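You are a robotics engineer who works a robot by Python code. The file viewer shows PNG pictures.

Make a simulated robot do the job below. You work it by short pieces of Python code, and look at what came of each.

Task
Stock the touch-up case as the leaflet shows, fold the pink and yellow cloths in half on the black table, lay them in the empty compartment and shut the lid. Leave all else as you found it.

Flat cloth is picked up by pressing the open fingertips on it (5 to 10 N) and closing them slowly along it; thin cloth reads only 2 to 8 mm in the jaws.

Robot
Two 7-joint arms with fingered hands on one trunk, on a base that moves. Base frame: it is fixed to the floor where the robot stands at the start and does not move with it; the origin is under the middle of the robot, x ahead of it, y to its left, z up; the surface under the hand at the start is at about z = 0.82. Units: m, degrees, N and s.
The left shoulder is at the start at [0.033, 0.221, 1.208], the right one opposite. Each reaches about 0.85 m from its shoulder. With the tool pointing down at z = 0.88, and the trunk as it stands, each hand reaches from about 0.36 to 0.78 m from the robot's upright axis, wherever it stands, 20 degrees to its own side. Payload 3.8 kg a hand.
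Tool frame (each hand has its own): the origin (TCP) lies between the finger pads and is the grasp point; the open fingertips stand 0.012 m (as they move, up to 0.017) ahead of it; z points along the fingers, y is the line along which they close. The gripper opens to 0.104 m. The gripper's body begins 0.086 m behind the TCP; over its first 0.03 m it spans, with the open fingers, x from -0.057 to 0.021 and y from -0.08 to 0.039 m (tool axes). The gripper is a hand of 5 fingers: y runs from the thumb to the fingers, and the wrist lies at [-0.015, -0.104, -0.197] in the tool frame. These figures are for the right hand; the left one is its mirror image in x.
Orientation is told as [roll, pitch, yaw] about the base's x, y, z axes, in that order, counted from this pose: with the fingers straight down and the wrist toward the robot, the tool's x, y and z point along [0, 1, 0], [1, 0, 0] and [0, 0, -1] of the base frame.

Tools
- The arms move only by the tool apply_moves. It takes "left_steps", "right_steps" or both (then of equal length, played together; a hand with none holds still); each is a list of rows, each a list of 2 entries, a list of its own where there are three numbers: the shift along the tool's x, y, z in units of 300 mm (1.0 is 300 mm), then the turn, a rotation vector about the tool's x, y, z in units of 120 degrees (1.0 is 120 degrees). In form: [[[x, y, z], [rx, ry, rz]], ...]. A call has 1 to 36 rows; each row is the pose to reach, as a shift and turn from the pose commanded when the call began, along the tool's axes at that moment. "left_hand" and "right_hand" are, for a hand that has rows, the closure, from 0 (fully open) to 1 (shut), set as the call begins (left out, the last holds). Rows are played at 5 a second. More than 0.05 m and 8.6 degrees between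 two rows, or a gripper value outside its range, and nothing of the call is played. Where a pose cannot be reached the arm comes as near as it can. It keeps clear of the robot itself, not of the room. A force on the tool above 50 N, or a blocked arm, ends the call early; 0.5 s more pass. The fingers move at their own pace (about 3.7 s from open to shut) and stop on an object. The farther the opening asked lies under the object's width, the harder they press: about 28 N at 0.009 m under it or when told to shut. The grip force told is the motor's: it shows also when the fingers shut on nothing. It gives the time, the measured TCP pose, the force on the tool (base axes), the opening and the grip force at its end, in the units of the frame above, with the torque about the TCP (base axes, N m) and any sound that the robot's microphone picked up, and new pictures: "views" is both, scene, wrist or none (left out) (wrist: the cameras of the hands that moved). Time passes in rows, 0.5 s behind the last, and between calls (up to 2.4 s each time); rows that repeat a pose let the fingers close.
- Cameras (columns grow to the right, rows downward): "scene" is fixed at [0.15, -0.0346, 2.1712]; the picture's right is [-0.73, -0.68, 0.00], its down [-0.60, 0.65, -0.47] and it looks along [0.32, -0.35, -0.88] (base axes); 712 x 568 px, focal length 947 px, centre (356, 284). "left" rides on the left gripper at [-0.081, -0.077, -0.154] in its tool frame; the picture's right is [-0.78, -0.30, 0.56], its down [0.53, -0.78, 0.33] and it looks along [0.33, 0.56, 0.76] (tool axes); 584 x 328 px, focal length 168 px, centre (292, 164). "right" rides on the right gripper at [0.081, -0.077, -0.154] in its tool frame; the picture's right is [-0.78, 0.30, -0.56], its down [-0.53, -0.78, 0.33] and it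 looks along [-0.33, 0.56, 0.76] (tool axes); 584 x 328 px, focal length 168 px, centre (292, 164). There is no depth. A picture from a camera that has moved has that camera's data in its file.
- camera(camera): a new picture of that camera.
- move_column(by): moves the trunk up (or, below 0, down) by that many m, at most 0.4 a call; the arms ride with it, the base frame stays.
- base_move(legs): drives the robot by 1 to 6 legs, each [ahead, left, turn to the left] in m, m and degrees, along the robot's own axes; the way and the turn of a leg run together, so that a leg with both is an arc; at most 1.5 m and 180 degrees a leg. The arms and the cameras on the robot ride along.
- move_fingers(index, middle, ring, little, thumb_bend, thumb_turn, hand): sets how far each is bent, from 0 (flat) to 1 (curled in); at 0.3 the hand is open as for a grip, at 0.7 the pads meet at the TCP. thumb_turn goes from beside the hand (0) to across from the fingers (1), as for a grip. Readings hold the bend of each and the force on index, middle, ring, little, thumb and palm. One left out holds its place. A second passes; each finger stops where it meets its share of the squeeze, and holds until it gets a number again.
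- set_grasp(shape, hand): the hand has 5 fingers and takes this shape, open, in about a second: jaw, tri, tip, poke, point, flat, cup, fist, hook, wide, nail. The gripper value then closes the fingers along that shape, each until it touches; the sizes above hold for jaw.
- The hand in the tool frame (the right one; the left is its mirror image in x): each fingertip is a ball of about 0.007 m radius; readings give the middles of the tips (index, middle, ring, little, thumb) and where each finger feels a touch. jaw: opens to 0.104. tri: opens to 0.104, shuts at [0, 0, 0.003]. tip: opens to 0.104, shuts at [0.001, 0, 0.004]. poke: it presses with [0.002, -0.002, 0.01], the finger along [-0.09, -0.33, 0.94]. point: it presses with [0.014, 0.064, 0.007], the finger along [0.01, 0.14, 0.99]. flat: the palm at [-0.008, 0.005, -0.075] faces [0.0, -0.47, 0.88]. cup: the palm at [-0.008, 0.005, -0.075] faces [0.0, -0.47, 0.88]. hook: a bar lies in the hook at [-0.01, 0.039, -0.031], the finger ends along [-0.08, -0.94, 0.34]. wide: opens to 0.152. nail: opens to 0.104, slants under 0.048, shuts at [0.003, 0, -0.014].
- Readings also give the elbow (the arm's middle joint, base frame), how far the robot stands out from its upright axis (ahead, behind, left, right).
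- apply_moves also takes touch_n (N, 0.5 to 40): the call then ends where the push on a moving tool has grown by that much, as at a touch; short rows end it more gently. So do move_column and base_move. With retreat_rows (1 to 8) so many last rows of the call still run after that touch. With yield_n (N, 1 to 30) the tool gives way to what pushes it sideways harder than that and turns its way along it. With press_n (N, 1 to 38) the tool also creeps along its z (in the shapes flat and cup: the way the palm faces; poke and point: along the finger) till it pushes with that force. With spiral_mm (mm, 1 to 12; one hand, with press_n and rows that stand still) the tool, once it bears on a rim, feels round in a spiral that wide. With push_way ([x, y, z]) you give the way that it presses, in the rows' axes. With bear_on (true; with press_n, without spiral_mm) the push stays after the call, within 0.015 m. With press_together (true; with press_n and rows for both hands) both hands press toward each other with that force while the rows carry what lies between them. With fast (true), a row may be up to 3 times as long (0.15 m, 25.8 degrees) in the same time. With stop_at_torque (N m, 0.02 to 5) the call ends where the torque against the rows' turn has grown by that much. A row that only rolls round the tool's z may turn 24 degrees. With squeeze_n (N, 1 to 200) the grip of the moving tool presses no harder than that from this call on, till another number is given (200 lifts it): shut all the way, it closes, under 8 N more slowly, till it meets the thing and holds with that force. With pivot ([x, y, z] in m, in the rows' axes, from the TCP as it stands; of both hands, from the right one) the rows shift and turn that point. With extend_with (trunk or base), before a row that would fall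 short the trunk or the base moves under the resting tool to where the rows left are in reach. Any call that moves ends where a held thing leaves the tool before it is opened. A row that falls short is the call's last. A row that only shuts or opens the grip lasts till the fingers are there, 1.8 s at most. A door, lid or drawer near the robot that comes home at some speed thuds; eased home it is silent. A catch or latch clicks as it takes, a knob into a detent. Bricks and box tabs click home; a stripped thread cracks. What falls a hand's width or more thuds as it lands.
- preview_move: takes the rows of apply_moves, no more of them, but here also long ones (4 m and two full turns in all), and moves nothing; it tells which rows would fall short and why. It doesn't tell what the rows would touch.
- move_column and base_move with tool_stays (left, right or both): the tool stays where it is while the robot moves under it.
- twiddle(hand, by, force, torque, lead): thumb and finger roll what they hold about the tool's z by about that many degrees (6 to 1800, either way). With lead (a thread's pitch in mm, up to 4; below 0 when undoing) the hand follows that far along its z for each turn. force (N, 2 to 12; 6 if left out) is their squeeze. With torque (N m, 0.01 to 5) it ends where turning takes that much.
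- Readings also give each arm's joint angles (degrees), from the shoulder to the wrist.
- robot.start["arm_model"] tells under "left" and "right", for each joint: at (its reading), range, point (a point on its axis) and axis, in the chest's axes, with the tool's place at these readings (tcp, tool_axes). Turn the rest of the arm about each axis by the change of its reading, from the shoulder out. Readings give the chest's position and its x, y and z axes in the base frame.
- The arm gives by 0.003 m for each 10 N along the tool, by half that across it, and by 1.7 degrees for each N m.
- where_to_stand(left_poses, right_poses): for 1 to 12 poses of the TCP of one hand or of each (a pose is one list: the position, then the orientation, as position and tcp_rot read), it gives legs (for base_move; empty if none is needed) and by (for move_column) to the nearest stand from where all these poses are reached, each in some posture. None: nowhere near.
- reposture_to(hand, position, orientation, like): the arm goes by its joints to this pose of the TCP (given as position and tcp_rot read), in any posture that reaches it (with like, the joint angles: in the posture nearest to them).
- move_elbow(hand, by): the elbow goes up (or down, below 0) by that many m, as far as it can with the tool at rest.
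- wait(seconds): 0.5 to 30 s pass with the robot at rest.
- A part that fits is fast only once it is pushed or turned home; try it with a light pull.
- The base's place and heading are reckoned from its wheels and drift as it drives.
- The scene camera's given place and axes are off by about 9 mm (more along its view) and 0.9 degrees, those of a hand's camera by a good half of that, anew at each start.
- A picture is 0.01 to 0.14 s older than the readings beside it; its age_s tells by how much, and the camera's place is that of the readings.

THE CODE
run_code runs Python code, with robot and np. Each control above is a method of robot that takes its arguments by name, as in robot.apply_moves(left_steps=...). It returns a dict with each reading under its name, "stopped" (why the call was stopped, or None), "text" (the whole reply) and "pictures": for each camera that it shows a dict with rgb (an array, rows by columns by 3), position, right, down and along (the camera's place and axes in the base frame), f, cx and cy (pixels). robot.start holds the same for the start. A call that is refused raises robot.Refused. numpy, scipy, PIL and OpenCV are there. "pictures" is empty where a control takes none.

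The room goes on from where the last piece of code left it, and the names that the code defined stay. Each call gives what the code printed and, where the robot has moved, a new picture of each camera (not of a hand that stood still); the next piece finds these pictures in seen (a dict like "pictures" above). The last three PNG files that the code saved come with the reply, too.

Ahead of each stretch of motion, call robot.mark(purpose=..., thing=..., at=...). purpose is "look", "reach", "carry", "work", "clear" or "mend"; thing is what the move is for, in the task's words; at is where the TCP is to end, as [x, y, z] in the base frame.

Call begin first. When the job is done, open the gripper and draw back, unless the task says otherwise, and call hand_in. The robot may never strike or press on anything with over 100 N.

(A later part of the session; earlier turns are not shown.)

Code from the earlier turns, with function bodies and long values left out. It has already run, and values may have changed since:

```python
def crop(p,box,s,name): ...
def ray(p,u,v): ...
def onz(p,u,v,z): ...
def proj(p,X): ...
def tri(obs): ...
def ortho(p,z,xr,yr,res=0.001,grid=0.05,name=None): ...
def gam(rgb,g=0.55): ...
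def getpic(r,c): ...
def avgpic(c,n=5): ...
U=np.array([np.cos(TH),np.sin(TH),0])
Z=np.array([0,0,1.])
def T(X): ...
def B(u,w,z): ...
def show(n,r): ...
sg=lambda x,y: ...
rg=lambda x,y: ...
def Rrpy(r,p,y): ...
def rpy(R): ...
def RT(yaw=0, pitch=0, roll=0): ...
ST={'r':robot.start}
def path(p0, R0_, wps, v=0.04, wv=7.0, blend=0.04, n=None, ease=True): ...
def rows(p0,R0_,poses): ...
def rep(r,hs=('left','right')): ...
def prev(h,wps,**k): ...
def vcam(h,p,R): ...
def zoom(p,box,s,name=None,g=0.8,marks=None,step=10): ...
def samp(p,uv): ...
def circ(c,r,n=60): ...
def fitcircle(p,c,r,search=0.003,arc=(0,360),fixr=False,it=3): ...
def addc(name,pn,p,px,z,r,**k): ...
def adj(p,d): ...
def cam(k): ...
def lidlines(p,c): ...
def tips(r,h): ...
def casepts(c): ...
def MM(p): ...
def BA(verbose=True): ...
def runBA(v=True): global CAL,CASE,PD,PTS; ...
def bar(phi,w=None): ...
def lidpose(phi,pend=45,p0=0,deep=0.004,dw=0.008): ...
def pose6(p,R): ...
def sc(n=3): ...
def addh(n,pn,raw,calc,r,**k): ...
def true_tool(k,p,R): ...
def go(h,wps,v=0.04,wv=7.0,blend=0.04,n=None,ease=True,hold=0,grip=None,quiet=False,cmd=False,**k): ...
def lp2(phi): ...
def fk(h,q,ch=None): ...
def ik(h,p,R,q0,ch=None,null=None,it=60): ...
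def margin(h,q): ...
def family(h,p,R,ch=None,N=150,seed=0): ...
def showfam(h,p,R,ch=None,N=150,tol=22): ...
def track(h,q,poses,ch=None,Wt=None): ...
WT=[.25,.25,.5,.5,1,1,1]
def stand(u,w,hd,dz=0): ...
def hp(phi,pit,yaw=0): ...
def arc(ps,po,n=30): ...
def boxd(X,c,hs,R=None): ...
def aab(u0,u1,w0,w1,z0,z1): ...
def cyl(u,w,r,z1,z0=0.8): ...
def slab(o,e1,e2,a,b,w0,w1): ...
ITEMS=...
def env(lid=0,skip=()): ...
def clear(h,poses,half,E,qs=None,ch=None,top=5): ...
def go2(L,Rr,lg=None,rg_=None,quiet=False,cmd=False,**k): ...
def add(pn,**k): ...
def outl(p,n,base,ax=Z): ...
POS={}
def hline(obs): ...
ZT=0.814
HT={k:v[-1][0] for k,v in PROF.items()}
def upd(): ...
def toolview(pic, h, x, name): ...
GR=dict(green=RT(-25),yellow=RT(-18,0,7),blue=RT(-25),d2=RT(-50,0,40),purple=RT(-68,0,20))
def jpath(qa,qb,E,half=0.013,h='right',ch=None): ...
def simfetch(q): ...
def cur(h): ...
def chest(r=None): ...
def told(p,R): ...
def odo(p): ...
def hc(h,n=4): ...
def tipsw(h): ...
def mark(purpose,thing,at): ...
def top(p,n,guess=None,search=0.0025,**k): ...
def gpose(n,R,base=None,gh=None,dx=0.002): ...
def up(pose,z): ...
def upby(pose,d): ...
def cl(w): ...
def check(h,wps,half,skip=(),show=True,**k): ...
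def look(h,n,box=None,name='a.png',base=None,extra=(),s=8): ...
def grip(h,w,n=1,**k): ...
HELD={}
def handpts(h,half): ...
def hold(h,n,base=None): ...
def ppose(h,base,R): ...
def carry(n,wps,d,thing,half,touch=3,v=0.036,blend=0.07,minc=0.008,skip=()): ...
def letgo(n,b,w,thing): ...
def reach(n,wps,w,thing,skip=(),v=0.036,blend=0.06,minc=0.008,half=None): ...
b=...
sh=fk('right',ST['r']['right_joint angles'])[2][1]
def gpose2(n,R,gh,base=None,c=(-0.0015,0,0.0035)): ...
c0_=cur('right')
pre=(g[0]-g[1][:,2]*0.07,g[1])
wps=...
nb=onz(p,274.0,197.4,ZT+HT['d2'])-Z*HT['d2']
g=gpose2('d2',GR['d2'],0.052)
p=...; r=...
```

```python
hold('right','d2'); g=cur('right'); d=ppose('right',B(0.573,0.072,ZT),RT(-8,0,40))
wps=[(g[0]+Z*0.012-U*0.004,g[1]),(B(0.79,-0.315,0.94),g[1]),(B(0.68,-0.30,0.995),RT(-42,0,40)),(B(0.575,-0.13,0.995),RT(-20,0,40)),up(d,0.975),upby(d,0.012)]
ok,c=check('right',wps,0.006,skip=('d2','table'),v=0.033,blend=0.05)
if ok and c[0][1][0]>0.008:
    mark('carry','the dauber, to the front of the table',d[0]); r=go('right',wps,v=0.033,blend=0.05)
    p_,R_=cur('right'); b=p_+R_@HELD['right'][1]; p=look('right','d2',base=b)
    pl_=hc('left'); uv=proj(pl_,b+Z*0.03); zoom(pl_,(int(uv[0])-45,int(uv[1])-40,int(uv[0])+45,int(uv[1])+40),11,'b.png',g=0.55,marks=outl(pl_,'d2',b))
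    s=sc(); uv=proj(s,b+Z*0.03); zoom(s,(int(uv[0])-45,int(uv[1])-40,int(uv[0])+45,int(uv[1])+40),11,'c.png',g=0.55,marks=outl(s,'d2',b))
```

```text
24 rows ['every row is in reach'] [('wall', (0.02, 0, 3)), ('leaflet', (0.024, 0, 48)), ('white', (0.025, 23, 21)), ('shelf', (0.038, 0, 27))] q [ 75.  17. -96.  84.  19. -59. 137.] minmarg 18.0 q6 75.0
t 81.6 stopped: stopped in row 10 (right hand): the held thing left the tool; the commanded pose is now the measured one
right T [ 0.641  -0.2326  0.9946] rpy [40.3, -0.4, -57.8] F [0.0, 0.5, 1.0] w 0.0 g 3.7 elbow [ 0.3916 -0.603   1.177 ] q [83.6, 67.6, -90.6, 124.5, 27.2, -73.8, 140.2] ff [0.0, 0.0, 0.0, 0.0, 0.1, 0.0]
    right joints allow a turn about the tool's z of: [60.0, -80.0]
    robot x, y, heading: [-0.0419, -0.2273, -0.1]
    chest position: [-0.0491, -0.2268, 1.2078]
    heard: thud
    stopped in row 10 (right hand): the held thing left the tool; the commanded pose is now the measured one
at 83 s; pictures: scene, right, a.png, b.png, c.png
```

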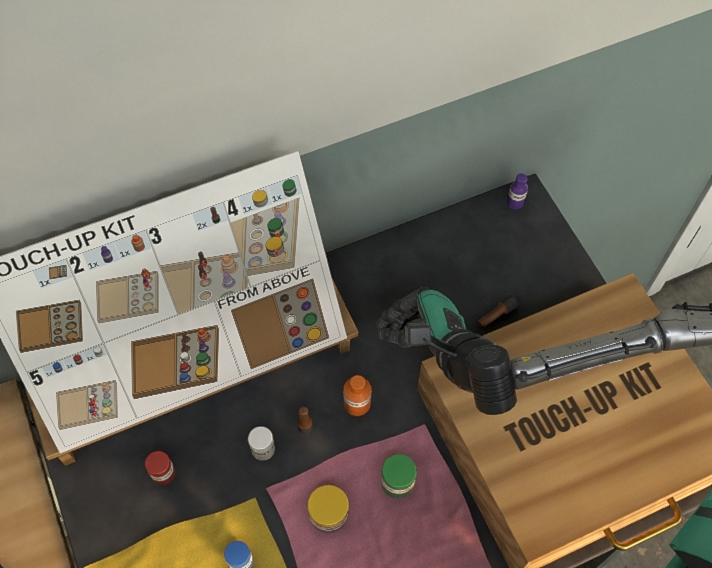

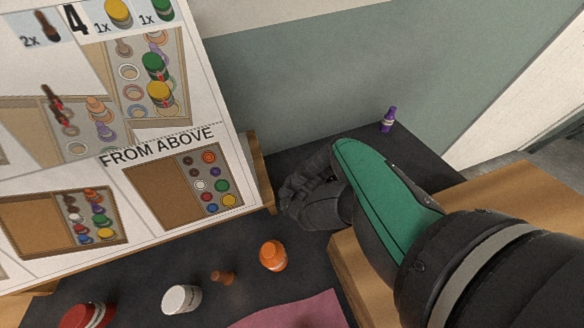

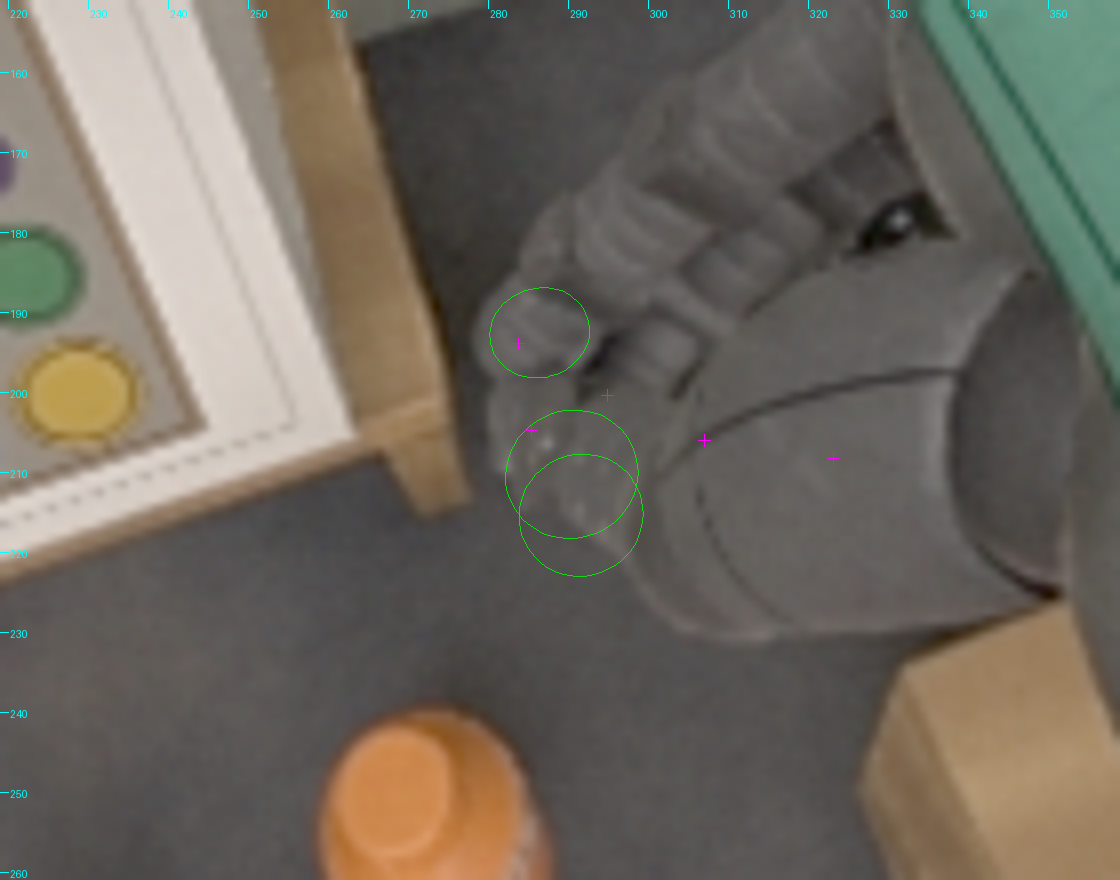

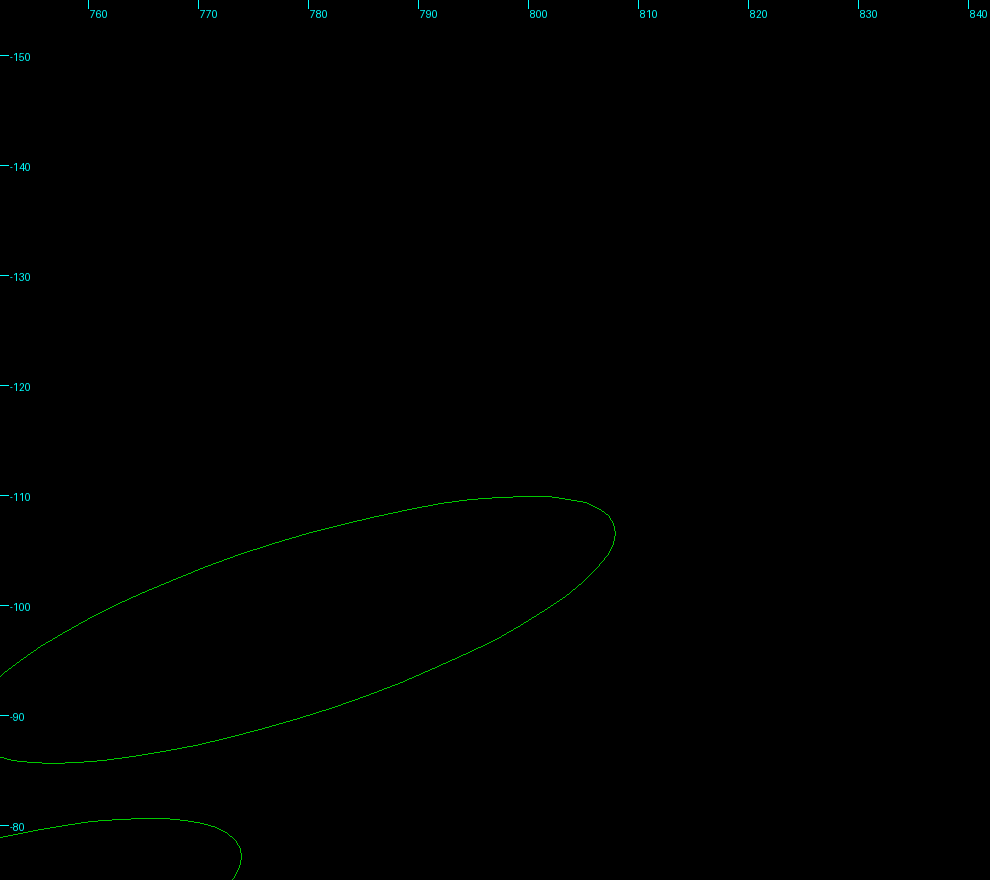

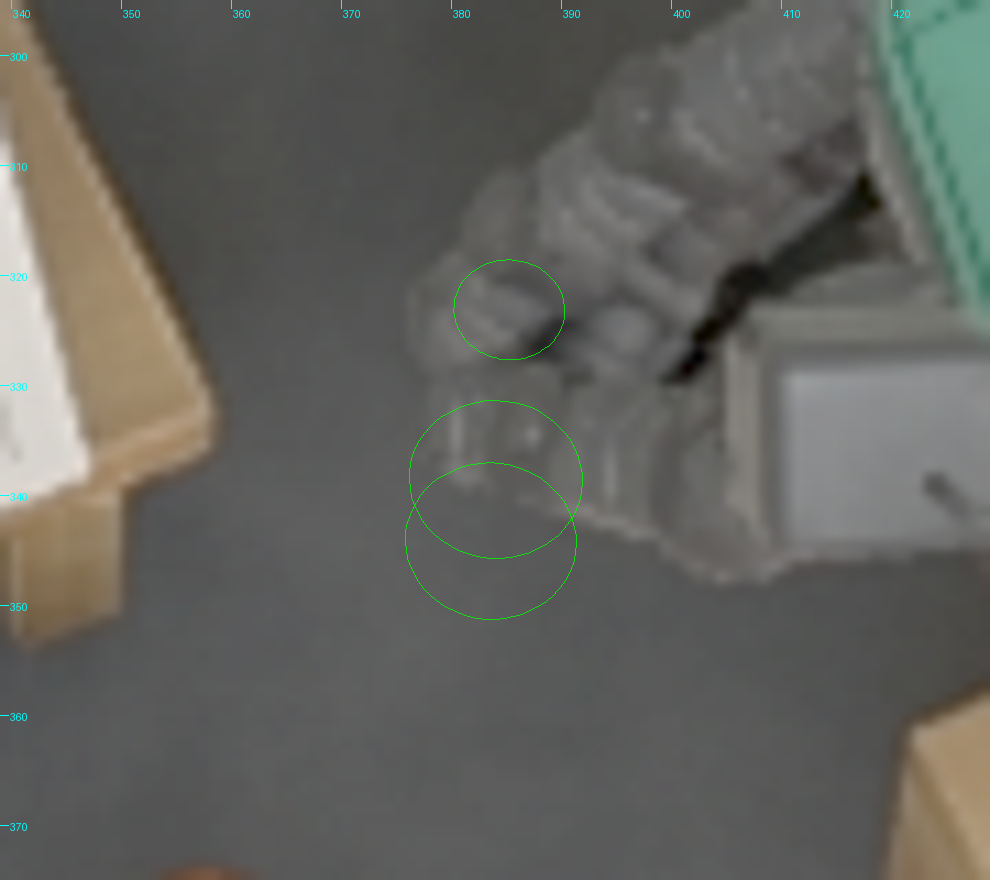

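```python
HELD.pop('right',None)
s=sc(8); zoom(s,(455,275,545,345),13,'a.png',g=0.5,step=5)
ortho(s,ZT+0.009,(0.45,0.66),(-0.78,-0.54),0.0002,0.02,'b.png')
print(ST['r']['text'][-400:])
```

```text
z of: [60.0, -80.0]
trunk travel left (down, up): [-0.279, 0.177]
robot x, y, heading: [-0.0419, -0.2273, -0.1]
stands out: [0.56, 0.36, 0.57, 0.55]
chest position: [-0.0491, -0.2268, 1.2078]
chest axes: [[0.9964, -0.0035, -0.0842], [0.0035, 1.0, -0.0004], [0.0842, 0.0001, 0.9965]]
heard: thud
stopped in row 10 (right hand): the held thing left the tool; the commanded pose is now the measured one
at 83 s; pictures: a.png, b.png
```

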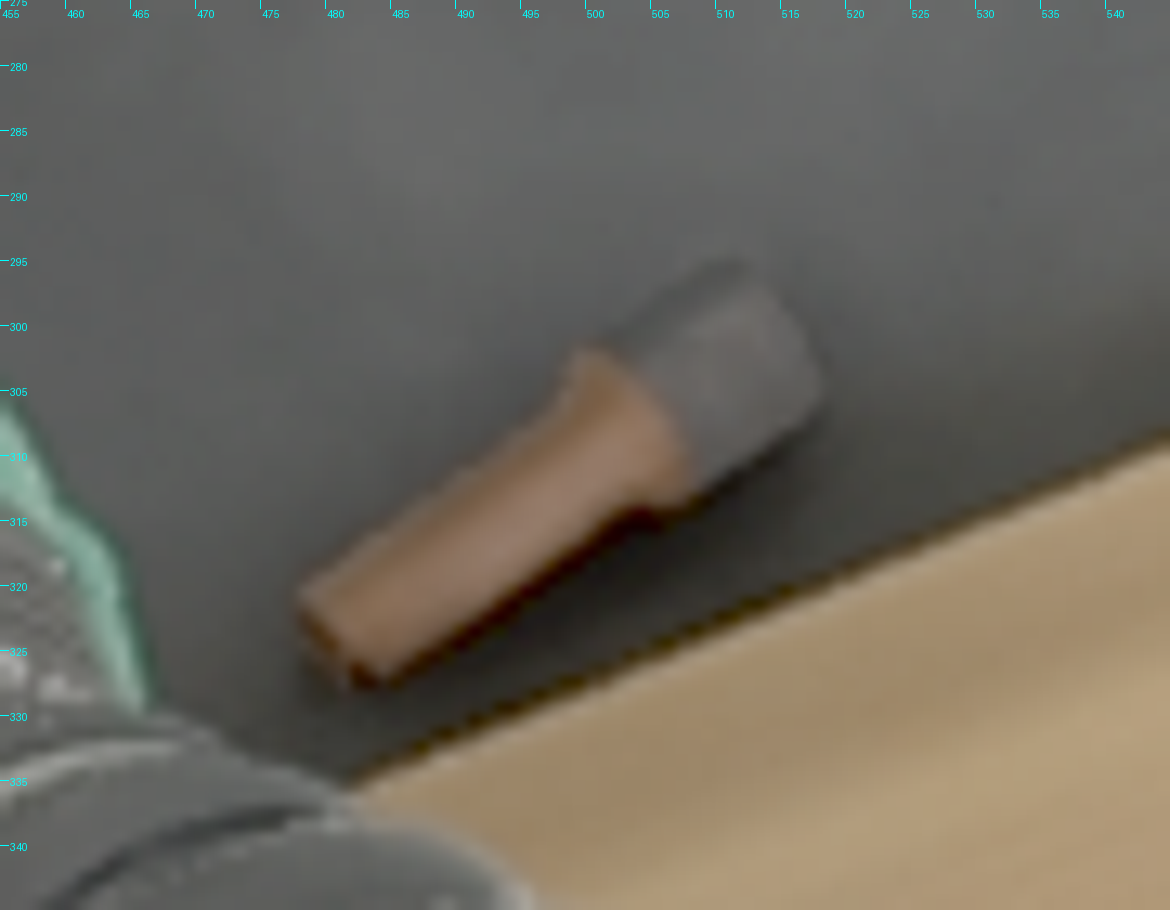

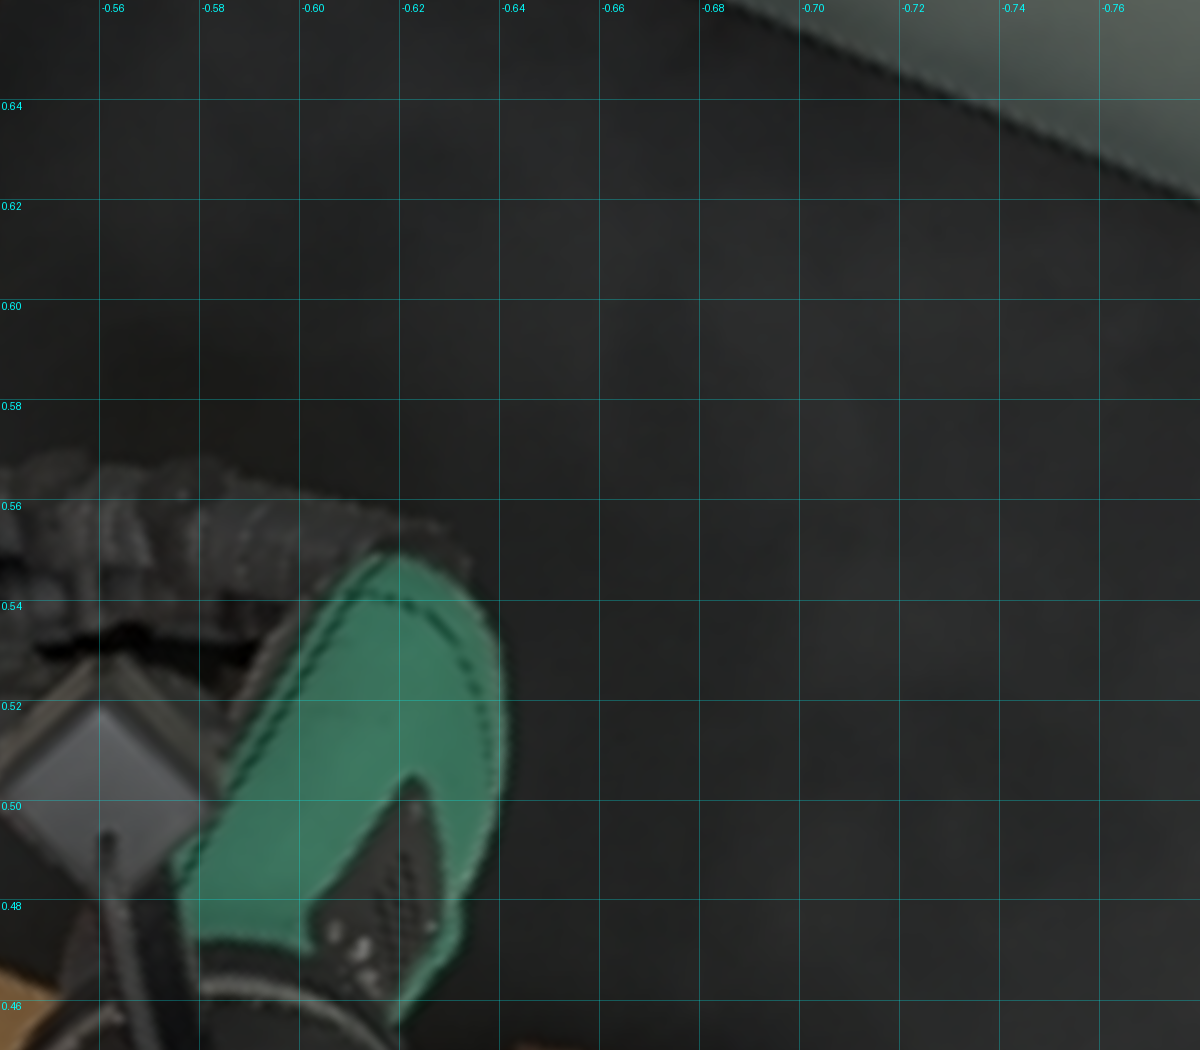

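```python
tipE=onz(s,480.6,324.2,ZT+0.007); headE=onz(s,515.2,299.8,ZT+0.011); neck=onz(s,504.2,307.3,ZT+0.0105)
print(T(tipE),T(neck),T(headE),np.linalg.norm(tipE-headE)); ax=(headE-tipE)/np.linalg.norm(headE-tipE); print(T(ax),np.degrees(np.arctan2(T(ax)[1],T(ax)[0])))
print('lid back edge',T(onz(s,481.3,336,0.916)),T(onz(s,545,308.3,0.916)))
```

```text
[ 0.6603 -0.4174  0.821 ] [ 0.6702 -0.4641  0.8245] [ 0.6747 -0.4861  0.825 ] 0.07033399988017758
[ 0.2052 -0.9771  0.0569] -78.13971542320095
lid back edge [ 0.6076 -0.378   0.916 ] [ 0.6096 -0.4846  0.916 ]
at 83 s; pictures: none, as the robot has not moved
```

```python
ITEMS.pop('d2',None); PD2=POS.pop('d2')
axd=(tipE-headE)/np.linalg.norm(tipE-headE); gp=headE+axd*0.056
yawd=np.degrees(np.arctan2(-T(axd)[0],T(axd)[1])); print('yaw',yawd,T(gp))
for pit in (0,-5,-8,-12):
    for ro in (0,-6,-12):
        R=RT(yawd,pit,ro); p=gp-R@np.array([-0.001,0,0.0035]); print(pit,ro,clear('right',[(p,R)],0.013,env(0,('table',)),top=2))
Rp=RT(yawd,-8,-6); pp=gp-Rp@np.array([-0.001,0,0.0035])
qn=ST['r']['right_joint angles']; o=track('right',qn,path(*cur('right'),[(pp+Z*0.15,Rp),(pp,Rp)]),Wt=WT); qp=o[-1][0]; print('pick q',qp.round(0))
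for nm,(u,w,z) in dict(lid=(0.55,-0.35,0.916),lid2=(0.57,-0.33,0.916),cloth=(0.38,0.05,0.816),cloth2=(0.39,-0.05,0.816)).items():
    for yaw in (-40,-20,0,20):
        R=RT(yaw,0,82); p=B(u,w,z+0.057); ps=path(pp,Rp,[(pp+Z*0.15,Rp),(np.array([p[0],p[1],1.0]),R),(p,R)]); o=track('right',qp,ps,Wt=WT); Q=[a for a,e in o]
        print(nm,yaw,Q[-1].round(0),'err',round(max(e for a,e in o),3),'elb',T(fk('right',Q[-1])[2][3]).round(2),clear('right',ps[-1:],0.007,env(0),Q[-1:],top=3))
```

```text
yaw 11.860284576799039 [ 0.6632 -0.4314  0.8218]
0 0 [('lid', (0.004, 0, 27)), ('cB', (0.005, 0, 27))]
0 -6 [('lid', (0.003, 0, 29)), ('cB', (0.004, 0, 27))]
0 -12 [('lid', (0.002, 0, 29)), ('cB', (0.003, 0, 27))]
-5 0 [('lid', (0.007, 0, 27)), ('cB', (0.008, 0, 27))]
-5 -6 [('lid', (0.006, 0, 27)), ('cB', (0.007, 0, 27))]
-5 -12 [('lid', (0.006, 0, 27)), ('cB', (0.006, 0, 27))]
-8 0 [('lid', (0.009, 0, 27)), ('cB', (0.01, 0, 27))]
-8 -6 [('lid', (0.008, 0, 27)), ('cB', (0.009, 0, 27))]
-8 -12 [('lid', (0.008, 0, 27)), ('cB', (0.008, 0, 27))]
-12 0 [('lid', (0.011, 0, 27)), ('cB', (0.013, 0, 27))]
-12 -6 [('lid', (0.011, 0, 27)), ('cB', (0.012, 0, 27))]
-12 -12 [('lid', (0.01, 0, 27)), ('cB', (0.011, 0, 27))]
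pick q [  80.   75. -101.   98.   54.  -48.   49.]
lid -40 [ 104.  117. -130.  144.  -19.  -37.  172.] err 0.085 elb [ 0.17 -0.71  1.17] [('lid', (0.011, 0, 18)), ('handle', (0.069, 0, 44)), ('div', (0.085, 0, 38))]
lid -20 [ 115.  128. -139.  132.   41.    5.  102.] err 0.051 elb [ 0.12 -0.7   1.13] [('lid', (0.011, 0, 18)), ('div', (0.082, 0, 38)), ('cB', (0.083, 0, 21))]
lid 0 [ 121.  122. -141.  122.  163.  -20.  -20.] err 0.034 elb [ 0.16 -0.7   1.12] [('lid', (0.011, 0, 18)), ('cB', (0.078, 0, 21)), ('div', (0.082, 0, 39))]
lid 20 [ 111.  109. -128.  113.  164.  -38.  -16.] err 0.063 elb [ 0.22 -0.71  1.17] [('lid', (0.011, 0, 18)), ('cB', (0.075, 0, 38)), ('div', (0.083, 0, 39))]
lid2 -40 [ 106.  110. -130.  144.  -16.  -44.  172.] err 0.087 elb [ 0.21 -0.71  1.17] [('lid', (0.011, 0, 18)), ('handle', (0.081, 0, 44)), ('cB', (0.081, 0, 18))]
lid2 -20 [ 118.  122. -139.  134.  -10.   -8.  158.] err 0.06 elb [ 0.16 -0.71  1.13] [('lid', (0.011, 0, 18)), ('cB', (0.077, 0, 21)), ('div', (0.083, 0, 44))]
lid2 0 [ 113.  113. -132.  124.  162.  -13.  -12.] err 0.06 elb [ 0.2  -0.71  1.16] [('lid', (0.011, 0, 18)), ('cB', (0.076, 0, 21)), ('div', (0.087, 0, 40))]
lid2 20 [  85.   96. -101.  110.  163.  -32.   -8.] err 0.093 elb [ 0.28 -0.7   1.2 ] [('lid', (0.011, 0, 18)), ('cB', (0.075, 0, 38)), ('div', (0.087, 0, 40))]
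cloth -40 [ -2. -10. -57.  84. -93. -68. 172.] err 0.014 elb [ 0.12 -0.36  0.92] [('table', (0.011, 0, 18)), ('blue', (0.058, 0, 0)), ('handle', (0.086, 0, 49))]
cloth -20 [ 13.  11. -70.  97. -72. -60. 172.] err 0.0 elb [ 0.22 -0.43  0.92] [('handle', (-0.015, 0, 49)), ('lid', (0.01, 0, 49)), ('table', (0.011, 0, 18))]
cloth 0 [ 16.  22. -67. 102. -64. -37. 172.] err 0.0 elb [ 0.26 -0.47  0.93] [('lid', (-0.024, 0, 49)), ('handle', (-0.02, 0, 49)), ('table', (0.011, 0, 18))]
cloth 20 [ 19.  26. -60. 100. -58.  -8. 170.] err 0.0 elb [ 0.28 -0.49  0.94] [('lid', (-0.034, 0, 52)), ('handle', (-0.007, 0, 49)), ('table', (0.011, 0, 18))]
cloth2 -40 [-12.   5. -53. 104. -93. -63. 172.] err 0.022 elb [ 0.1  -0.45  0.92] [('table', (0.011, 0, 18)), ('yellow', (0.045, 0, 9)), ('handle', (0.098, 0, 49))]
cloth2 -20 [-11.  20. -50. 113. -83. -43. 172.] err 0.017 elb [ 0.15 -0.52  0.93] [('table', (0.011, 0, 18)), ('yellow', (0.034, 0, 9)), ('handle', (0.057, 0, 51))]
cloth2 0 [ -9.  29. -43. 115. -74. -19. 171.] err 0.0 elb [ 0.18 -0.55  0.94] [('lid', (-0.014, 0, 44)), ('cF', (-0.0, 0, 44)), ('cL', (-0.0, 0, 44))]
cloth2 20 [ -1.  35. -40. 111. -60.   6. 167.] err 0.0 elb [ 0.22 -0.56  0.95] [('lid', (-0.05, 0, 54)), ('cL', (-0.015, 0, 44)), ('handle', (0.002, 0, 52))]
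at 83 s; pictures: none, as the robot has not moved
```

```python
for (u,w) in ((0.56,-0.34),(0.57,-0.42)):
  for yaw in (-15,10,30):
    R=RT(yaw,0,82); p=B(u,w,0.916+0.057); print('==',u,w,yaw)
    f=sorted(family('right',p,R,N=90),key=lambda q:np.abs(q-qp).max()); kept=[]
    for q in f:
        if all(np.abs(q-k).max()>20 for k in kept) and margin('right',q).min()>8: kept.append(q)
    for q in kept[:4]: print('  ',q.round(0),'elb',T(fk('right',q)[2][3]).round(2),'marg',margin('right',q).min().round(0),clear('right',[(p,R)],0.007,env(0),[q],top=1))
```

```text
== 0.56 -0.34 -15
   [ 100.  104. -139.  126.   94.   31.   56.] elb [ 0.24 -0.71  1.18] marg 8.0 [('lid', (0.011, 0, 18))]
   [ 32.  99. -77. 126. 100.  43.  59.] elb [ 0.28 -0.69  1.22] marg 18.0 [('lid', (0.011, 0, 18))]
   [ -4. 103. -44. 126. 103.  50.  61.] elb [ 0.31 -0.68  1.24] marg 18.0 [('lid', (0.011, 0, 18))]
   [-43.  45.  22. 126. -15.   3. 146.] elb [ 0.13 -0.67  1.05] marg 18.0 [('lid', (0.011, 0, 18))]
== 0.56 -0.34 10
   [ 27.  95. -65. 108.  46.  41. 110.] elb [ 0.29 -0.69  1.21] marg 36.0 [('lid', (0.011, 0, 18))]
   [-19. 103. -26. 108.  59.  47. 102.] elb [ 0.32 -0.67  1.24] marg 36.0 [('lid', (0.011, 0, 18))]
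   [-44.  70.  20. 108.   4.  32. 140.] elb [ 0.23 -0.7   1.13] marg 22.0 [('lid', (0.011, 0, 18))]
   [-12.  21.  31. 108. 103. -63.  13.] elb [ 0.17 -0.55  0.94] marg 36.0 [('lid', (0.009, 0, 51))]
== 0.56 -0.34 30
   [ 10.  82. -35.  91.   4.  55. 144.] elb [ 0.31 -0.68  1.15] marg 28.0 [('lid', (0.011, 0, 18))]
   [ -5.  75. -13.  91.  -9.  56. 152.] elb [ 0.29 -0.68  1.12] marg 20.0 [('lid', (0.011, 0, 18))]
   [ 67.  85. -98.  91.  14.  56. 137.] elb [ 0.32 -0.67  1.18] marg 35.0 [('lid', (0.011, 0, 18))]
   [ -4.  42.  16.  91. 126. -71.   0.] elb [ 0.24 -0.61  0.99] marg 38.0 [('lid', (0.011, 0, 18))]
== 0.57 -0.42 -15
   [  94.  112. -131.  118.   64.   29.   88.] elb [ 0.19 -0.71  1.19] marg 16.0 [('lid', (0.011, 0, 18))]
   [ 46. 106. -93. 118.  81.  44.  80.] elb [ 0.25 -0.7   1.24] marg 26.0 [('lid', (0.011, 0, 18))]
   [ 26. 106. -77. 118.  85.  48.  80.] elb [ 0.27 -0.69  1.26] marg 26.0 [('lid', (0.011, 0, 18))]
   [ -3. 110. -54. 118.  92.  58.  79.] elb [ 0.3  -0.67  1.28] marg 26.0 [('lid', (0.011, 0, 18))]
== 0.57 -0.42 10
   [ 33.  99. -74.  98.  39.  53. 119.] elb [ 0.28 -0.69  1.22] marg 46.0 [('lid', (0.011, 0, 18))]
   [  6. 101. -51.  98.  46.  56. 115.] elb [ 0.3  -0.68  1.24] marg 46.0 [('lid', (0.011, 0, 18))]
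   [-58.  72.  34.  98.   6.  46. 141.] elb [ 0.22 -0.71  1.15] marg 8.0 [('lid', (0.011, 0, 18))]
   [-11.  25.  39.  98. 110. -73.   8.] elb [ 0.18 -0.57  0.95] marg 42.0 [('lid', (0.011, 0, 51))]
== 0.57 -0.42 30
   [ -8.  81. -15.  79.   0.  69. 146.] elb [ 0.29 -0.68  1.15] marg 26.0 [('lid', (0.011, 0, 18))]
   [ 12.  86. -41.  79.   8.  69. 142.] elb [ 0.31 -0.68  1.17] marg 30.0 [('lid', (0.011, 0, 18))]
   [  70.   87. -102.   79.   14.   70.  138.] elb [ 0.31 -0.68  1.18] marg 34.0 [('lid', (0.011, 0, 18))]
   [ -1.  42.  25.  79. 124. -86.  -2.] elb [ 0.25 -0.61  0.99] marg 29.0 [('lid', (0.011, 0, 18))]
at 83 s; pictures: none, as the robot has not moved
```

```python
HELD['right']=('d2',Rp.T@(headE-pp),Rp.T@axd)
lift=(pp+Z*0.17+U*0.0,Rp); ql=track('right',qp,path(pp,Rp,[lift]),Wt=WT)[-1][0]; print('lift q',ql.round(0))
for nm,(u,w,z) in dict(lid=(0.565,-0.34,0.916),cloth=(0.39,0.05,0.816),cloth2=(0.385,-0.04,0.816),cloth3=(0.40,0.10,0.816)).items():
  for yaw in (10,25,40):
    R=RT(yaw,0,82); p=B(u,w,z+0.057); ph=p+Z*(0.03 if nm=='lid' else 0.12)
    f=[q for q in family('right',ph,R,N=50) if margin('right',q).min()>10]; f.sort(key=lambda q:np.linalg.norm(q-ql))
    for q in f[:1]:
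        o=track('right',q,path(ph,R,[(p,R)],v=0.01),Wt=WT); qe=o[-1][0]
        print(nm,yaw,q.round(0),qe.round(0),'elb',T(fk('right',qe)[2][3]).round(2),clear('right',[(p,R)],0.007,env(0,('table',) if nm!='lid' else ()),[qe],top=2),jpath(ql,q,env(0),0.007))
HELD.pop('right')
```

```text
lift q [ 90.  82. -85. 106.  68. -70.  36.]
lid 10 [ 35.  98. -69. 111.  44.  38. 115.] [ 34.  94. -71. 107.  44.  40. 112.] elb [ 0.29 -0.69  1.2 ] [('lid', (0.001, 0, 49)), ('cB', (0.072, 0, 55))] ([('lid', (0.014, 24, 50)), ('cB', (0.075, 23, 50))], [[0.69, -0.4, 0.96], [0.68, -0.37, 0.96], [0.64, -0.35, 0.98]])
lid 25 [  3.  23.  31.  98. 103. -83.  14.] [  3.  22.  30.  94. 103. -83.   9.] elb [ 0.23 -0.53  0.94] [('lid', (-0.009, 0, 66)), ('handle', (0.0, 0, 65))] ([('lid', (-0.015, 26, 65)), ('handle', (0.001, 28, 65))], [[0.63, -0.29, 1.01], [0.58, -0.21, 1.04], [0.57, -0.23, 1.05]])
lid 40 [  7.  63.  -8.  84. 149. -71. -11.] [  9.  60. -11.  80. 148. -73. -14.] elb [ 0.3  -0.64  1.06] [('lid', (0.001, 0, 49)), ('cB', (0.072, 0, 54))] ([('lid', (0.001, 17, 56)), ('cB', (0.067, 15, 56))], [[0.62, -0.37, 0.96], [0.57, -0.32, 0.96], [0.55, -0.3, 0.98]])
cloth 10 [  73.   33. -107.  120.  146.   54.    8.] [  64.   26. -115.  101.  128.   54.   25.] elb [ 0.42 -0.43  1.05] [('lid', (0.009, 0, 69)), ('blue', (0.025, 0, 9))] ([('lid', (0.027, 6, 50)), ('orange', (0.034, 8, 49))], [[0.59, -0.21, 0.97], [0.48, -0.04, 1.0], [0.42, 0.03, 1.03]])
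cloth 25 [ 11.  16. -37. 115.  43. -28.  61.] [ 23.  27. -60.  97.  88.   1.  26.] elb [ 0.3  -0.49  0.95] [('lid', (-0.031, 0, 68)), ('handle', (0.005, 0, 65))] ([('lid', (-0.034, 26, 65)), ('handle', (-0.022, 28, 65))], [[0.62, -0.26, 0.93], [0.51, -0.08, 0.9], [0.41, 0.02, 0.94]])
cloth 40 [ 65.  39. -90. 106.  62.   5.  85.] [  61.   30. -102.   88.   54.   22.   89.] elb [ 0.42 -0.45  1.05] [('green', (-0.017, 0, 44)), ('yellow', (-0.01, 0, 42))] ([('orange', (0.0, 14, 49)), ('d1', (0.021, 17, 56))], [[0.66, -0.29, 0.96], [0.59, -0.13, 0.94], [0.5, -0.02, 0.95]])
cloth2 10 [  79.   49. -118.  133.  136.   54.   15.] [  68.   39. -125.  113.  119.   58.   30.] elb [ 0.42 -0.49  1.08] [('lid', (-0.029, 0, 70)), ('cF', (-0.005, 0, 44))] ([('lid', (0.015, 7, 50)), ('orange', (0.034, 9, 56))], [[0.58, -0.23, 0.96], [0.46, -0.09, 0.98], [0.41, -0.04, 1.01]])
cloth2 25 [  3.  36. -33. 128.  54. -21.  61.] [  1.  33. -39. 108. 112. -12.  -6.] elb [ 0.23 -0.55  0.95] [('lid', (-0.051, 0, 70)), ('cL', (-0.011, 0, 44))] ([('lid', (-0.005, 9, 51)), ('yellow', (0.001, 18, 56))], [[0.61, -0.28, 0.93], [0.5, -0.13, 0.9], [0.41, -0.05, 0.94]])
cloth2 40 [  71.   56. -101.  118.   56.   13.   92.] [  64.   45. -108.  100.   53.   27.   88.] elb [ 0.41 -0.52  1.08] [('lid', (-0.029, 0, 70)), ('yellow', (-0.011, 0, 38))] ([('orange', (0.001, 16, 56)), ('lid', (0.024, 12, 51))], [[0.66, -0.31, 0.96], [0.59, -0.17, 0.94], [0.49, -0.08, 0.95]])
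cloth3 10 [ 16.  10. -49. 110. -12. -29. 111.] [  8.   5. -44.  92. -28.  -8. 119.] elb [ 0.2  -0.41  0.91] [('lid', (0.003, 0, 68)), ('handle', (0.003, 0, 65))] ([('lid', (-0.039, 26, 65)), ('handle', (-0.025, 29, 65))], [[0.66, -0.26, 0.93], [0.57, -0.07, 0.89], [0.46, 0.05, 0.92]])
cloth3 25 [ 29.  20. -54. 106.  24. -20.  93.] [ 27.  18. -61.  87.  23.  -0.  90.] elb [ 0.31 -0.44  0.95] [('lid', (-0.033, 0, 65)), ('blue', (-0.008, 0, 38))] ([('lid', (-0.025, 29, 65)), ('orange', (-0.012, 13, 50))], [[0.66, -0.27, 0.95], [0.58, -0.09, 0.91], [0.48, 0.03, 0.93]])
cloth3 40 [ 30.  15. -45.  96.  79. -30.  36.] [ 25.  10. -45.  77. 106. -30.  -3.] elb [ 0.29 -0.4   0.94] [('lid', (-0.039, 0, 65)), ('blue', (-0.025, 0, 38))] ([('lid', (-0.024, 29, 65)), ('orange', (-0.006, 12, 49))], [[0.64, -0.26, 0.95], [0.54, -0.09, 0.92], [0.45, 0.03, 0.94]])
at 83 s; pictures: none, as the robot has not moved
```

```python
HELD.pop('right',None)
mark('mend','the fallen dauber',pp)
r=robot.set_grasp(shape='tri',hand='right'); ST['r']=r; print(r['right_fingertips'],r['right_width'],r['right_bend'])
wps=[(B(0.675,-0.36,0.99),RT(-5,-4,12)),(pp+Z*0.10+U*0.012,Rp)]
ok,c=check('right',wps,0.04,skip=('table',),n=13)
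if ok and c[0][1][0]>0.008:
    r=go('right',wps,n=13,grip=cl(0.028)); print(r['right_fingertips'])
    p=hc('right'); uv=proj(p,(tipE+headE)/2)
    zoom(p,(int(uv[0])-70,int(uv[1])-55,int(uv[0])+70,int(uv[1])+55),8,'a.png',g=0.5,marks=[proj(p,np.array([tipE,headE])),proj(p,gp)]+list(proj(p,tipsw('right'))))
```

```text
[[0.0083, 0.0541, 0.0054], [-0.0091, 0.0553, 0.0056], [-0.0246, -0.0075, -0.0539], [-0.0359, -0.0079, -0.0592], [-0.0009, -0.0586, 0.0014]] 0.1004 [0.33, 0.33, 0.94, 0.94, 0.32, 0.97]
13 rows ['every row is in reach'] [('lid', (0.014, 12, 24)), ('leaflet', (0.069, 0, 0)), ('cB', (0.071, 12, 24)), ('div', (0.075, 12, 24))] q [ 86.  79. -91. 102.  63. -60.  39.] minmarg 20.0 q6 72.0
t 86.5 stopped: None
right T [ 0.6733 -0.4234  0.9253] rpy [-6.1, 7.8, -11.3] F [0.0, 0.0, 0.3] w 0.0279 g 0.0 elbow [ 0.3505 -0.6442  1.1911] q [85.3, 79.3, -90.6, 102.0, 62.9, -60.4, 39.7] ff [0.0, 0.1, 0.1, 0.0, 0.0, 0.0]
    right joints allow a turn about the tool's z of: [150.0, -120.0]
    robot x, y, heading: [-0.0419, -0.2273, -0.1]
    chest position: [-0.0493, -0.2272, 1.2079]
[[0.0093, 0.021, 0.0039], [-0.0092, 0.021, 0.0042], [-0.0247, -0.0064, -0.0554], [-0.0362, -0.0075, -0.0625], [0.0, -0.0221, 0.0024]]
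at 87 s; pictures: scene, right, a.png
```

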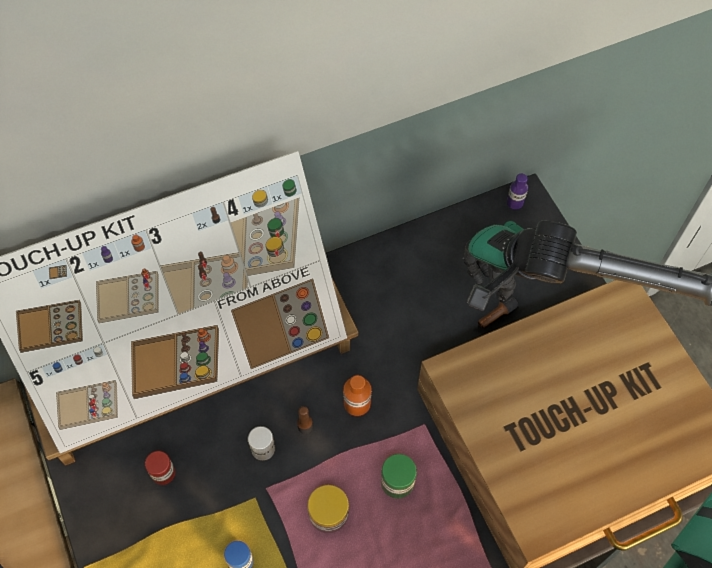

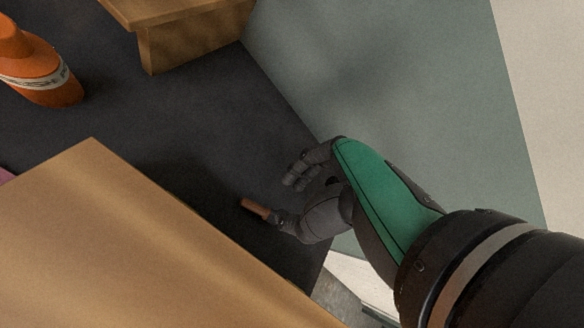

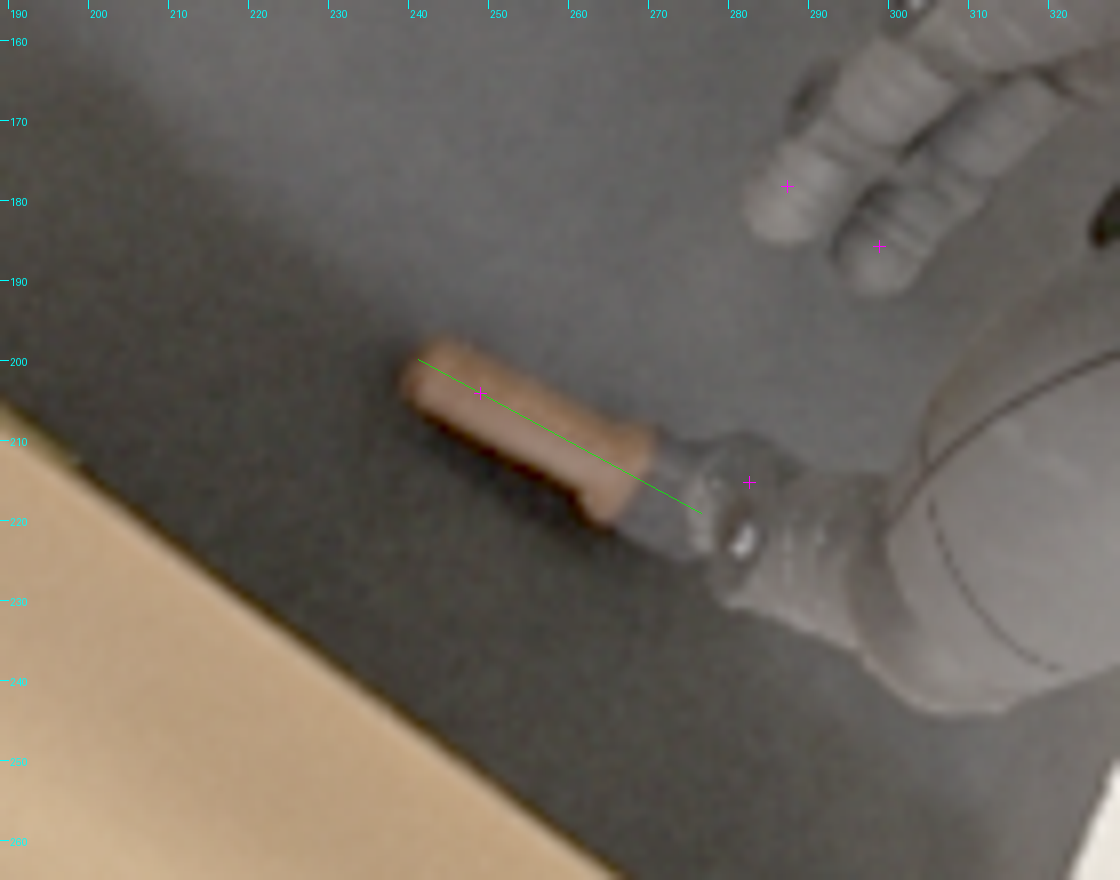

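```python
SHAPE={'right':'tri','left':'jaw'}
def _hp(h,half):
    S=[]
    def cap(a,b,r,n=4): S.extend([(*(np.array(a)+(np.array(b)-np.array(a))*t),r) for t in np.linspace(0,1,n)])
    y=half+0.007; sh_=SHAPE[h]
    F={'jaw':((0.006,0.004),(-0.011,0.003),(-0.028,0.0),(-0.043,-0.013)),'tri':((0.009,0.004),(-0.009,0.004),(-0.028,None),(-0.043,None)),'tip':((0.002,0.004),(-0.012,None),(-0.028,None),(-0.043,None))}[sh_]
    for x,zt in F:
        if zt is None: cap((x+0.005,-0.007,-0.056),(x,0.002,-0.034),0.008,3); cap((x,0.012,-0.032),(x,0.027,-0.066),0.009,3)
        else:
            mid=(x,0.031+0.42*y,zt-0.03); cap((x,y,zt),mid,0.0078,3); cap(mid,(x,0.03,-0.068),0.009,3)
    cap((0,-y,0.003),(0,-0.018-0.68*y,-0.028),0.009,3); cap((0,-0.022-0.3*y,-0.056),(0.003,-0.03,-0.075),0.02,3)
    for x in(0.003,-0.017,-0.038): cap((x,0.02,-0.075),(x*0.7-0.005,-0.045,-0.118),0.02,4)
    cap((-0.015,-0.065,-0.145),(-0.015,-0.08,-0.165),0.04,2); S.append((-0.015,-0.104,-0.197,0.052))
    cap((0.02,-0.075,-0.15),(0.085,-0.085,-0.165),0.009,3); S.append((0.088,-0.089,-0.171,0.022))
    S=np.array(S)
    if h=='left': S[:,0]*=-1
    return S
gp=headE+axd*0.0535-U*0.0008; Rp=RT(yawd,-4,-5); pp=gp+U*0.004; pp[2]=ZT+0.0125
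ok,c=check('right',[(pp+Z*0.012,Rp),(pp,Rp)],0.014,skip=('table',))
r=go('right',[(pp+Z*0.04+U*0.003,Rp),(pp+Z*0.009,Rp)],v=0.025)
if not r['stopped'] and np.linalg.norm(r['right_contact_force'])<2.5:
    r=go('right',[(pp-Z*0.005,Rp)],v=0.002,ease=False,touch_n=3.5); print(r['text'].split('\n')[0:0],[l for l in r['text'].split('\n') if 'touch' in l])
p=hc('right'); uv=proj(p,(tipE+headE)/2)
zoom(p,(int(uv[0])-70,int(uv[1])-55,int(uv[0])+70,int(uv[1])+55),8,'a.png',g=0.5,marks=[proj(p,np.array([tipE,headE])),proj(p,gp)]+list(proj(p,tipsw('right'))))
print(T(tipsw('right')))
```

```text
5 rows ['every row is in reach'] [('lid', (0.009, 3, 29)), ('cB', (0.017, 4, 26)), ('floor', (0.027, 4, 24)), ('div', (0.029, 4, 26))] q [  79.   77. -101.  100.   49.  -44.   53.] minmarg 42.0 q6 58.0
t 88.1 stopped: None
right T [ 0.665  -0.4277  0.8348] rpy [-4.9, 4.5, -11.2] F [0.2, -0.1, 0.3] w 0.0279 g 0.0 elbow [ 0.3526 -0.6412  1.177 ] q [79.7, 77.9, -100.1, 100.0, 51.1, -45.1, 51.3] ff [0.0, 0.0, 0.0, 0.0, 0.1, 0.1]
    right joints allow a turn about the tool's z of: [160.0, -120.0]
    robot x, y, heading: [-0.0419, -0.2273, -0.1]
    chest position: [-0.0495, -0.2272, 1.2082]
t 89.7 stopped: stopped in row 6 (right hand): the force on the tool changed by as much as was asked; the commanded pose now lies on the row's line, as far along as the tool got
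right T [ 0.6657 -0.4276  0.83  ] rpy [-5.1, 3.8, -11.2] F [-0.1, -0.8, 1.2] w 0.0282 g 0.1 elbow [ 0.3528 -0.6415  1.175 ] q [78.8, 77.7, -100.1, 99.9, 49.1, -44.3, 52.9] ff [1.1, 0.0, 0.0, 0.1, 0.1, 0.0]
    right joints allow a turn about the tool's z of: [160.0, -120.0]
    robot x, y, heading: [-0.0419, -0.2273, -0.1]
    chest position: [-0.0495, -0.2273, 1.2082]
    stopped in row 6 (right hand): the force on the tool changed by as much as was asked; the commanded pose now lies on the row's line, as far along as the tool got
[] ['right_touch: [[0.0132, 0.0205, 0.0124], -, -, -, -]']
[[ 0.6848 -0.4217  0.8247]
 [ 0.6899 -0.4392  0.8253]
 [ 0.6692 -0.4539  0.8877]
 [ 0.6708 -0.4646  0.8958]
 [ 0.646  -0.4388  0.8291]]
at 90 s; pictures: scene, right, a.png
```

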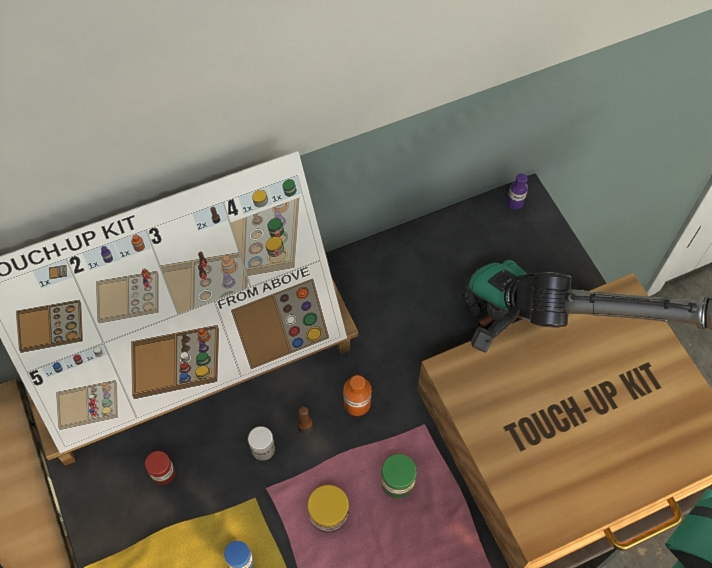

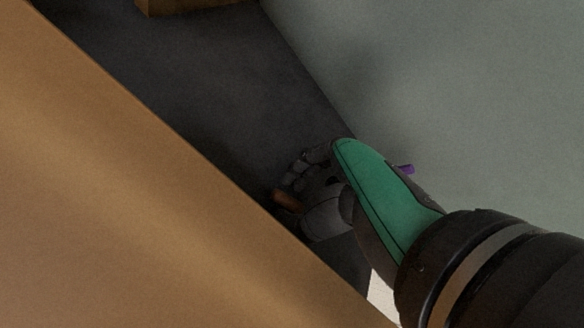

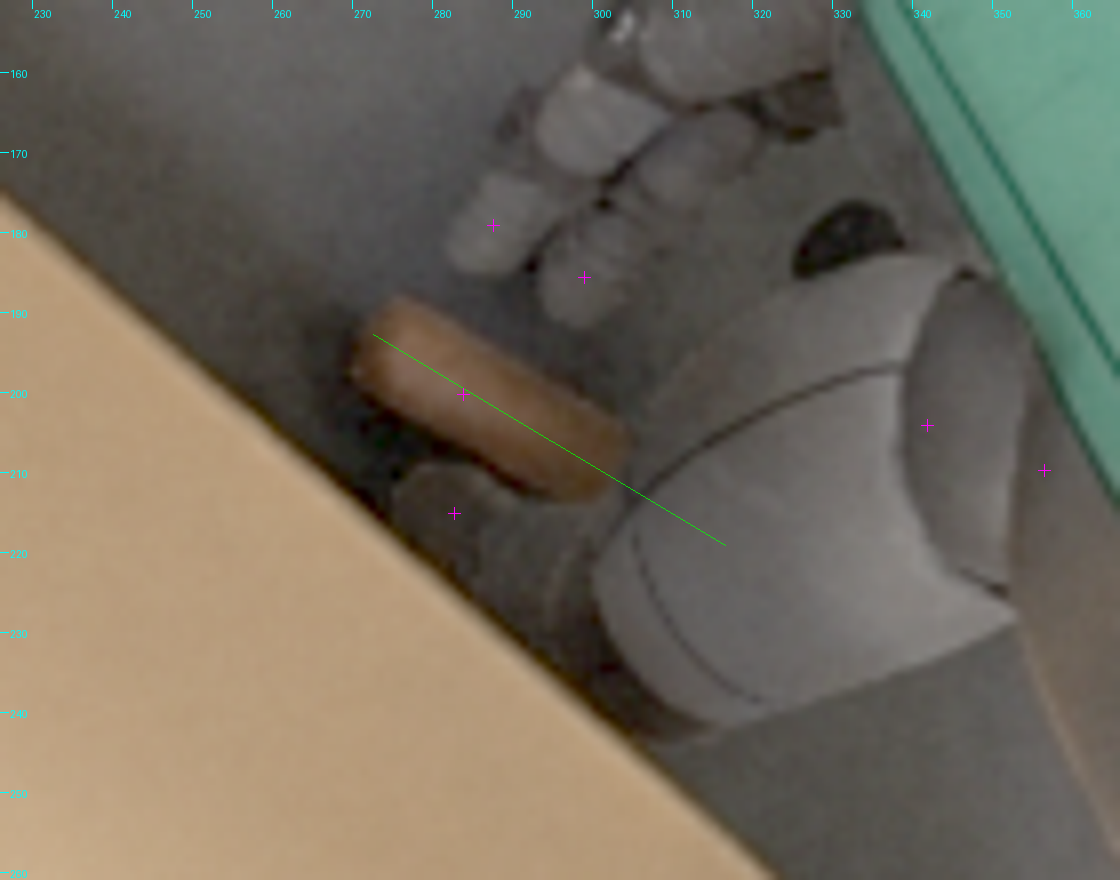

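```python
p0,R0_=cur('right'); tp=np.array([0.0132,0.0205,0.0124]); Rn=RT(yawd,-1,-3); pn=p0+R0_@tp-Rn@tp+U*0.001
print(clear('right',[(pn,Rn)],0.014,env(0,('table',)),top=2))
r=go('right',[(pn,Rn)],n=3,hold=1,press_n=3); print(T(tipsw('right'))[[0,1,4]],r.get('right_touch'))
if abs(r['right_contact_force'][0])<3:
    r=grip('right',0.0,squeeze_n=12,n=3,press_n=3); print(T(tipsw('right'))[[0,1,4]],r.get('right_touch'))
p=hc('right'); uv=proj(p,(tipE+headE)/2)
zoom(p,(int(uv[0])-70,int(uv[1])-55,int(uv[0])+70,int(uv[1])+55),8,'a.png',g=0.45,marks=[proj(p,np.array([tipE,headE])),proj(p,gp)]+list(proj(p,tipsw('right'))))
```

```text
[('lid', (0.007, 0, 29)), ('cB', (0.017, 0, 26))]
t 90.7 stopped: None
right T [ 0.6649 -0.4281  0.8287] rpy [-3.0, 1.0, -11.1] F [-0.7, 0.0, 1.1] w 0.0279 g 0.1 elbow [ 0.3456 -0.6474  1.1758] q [77.5, 79.6, -100.1, 101.2, 45.8, -40.1, 56.3] ff [0.9, 0.0, 0.0, 0.0, 0.0, 0.0]
    right joints allow a turn about the tool's z of: [170.0, -20.0]
    robot x, y, heading: [-0.0419, -0.2273, -0.1]
    chest position: [-0.0496, -0.2273, 1.208]
[[ 0.6852 -0.4208  0.8247]
 [ 0.6894 -0.4395  0.8246]
 [ 0.6453 -0.4393  0.8267]] [[0.0135, 0.0208, 0.0117], None, None, None, None]
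t 92.7 None w 0.0074 g 11.7 ff [7.7, 5.8, 0.0, 0.0, 11.3, 0.1] F [0.7, 0.8, 2.5] [[0.0086, 0.0111, 0.0037], [-0.0084, 0.0101, 0.0041], [-0.0245, -0.0069, -0.0628], [-0.0358, -0.0078, -0.0693], [-0.0003, -0.0135, 0.0025]]
[[ 0.6762 -0.4239  0.8245]
 [ 0.6788 -0.4408  0.825 ]
 [ 0.654  -0.4376  0.8266]] [[0.0099, 0.0085, 0.0066], [-0.0092, 0.0053, 0.0041], None, None, [-0.0001, -0.0071, 0.004]]
at 93 s; pictures: scene, right, a.png
```

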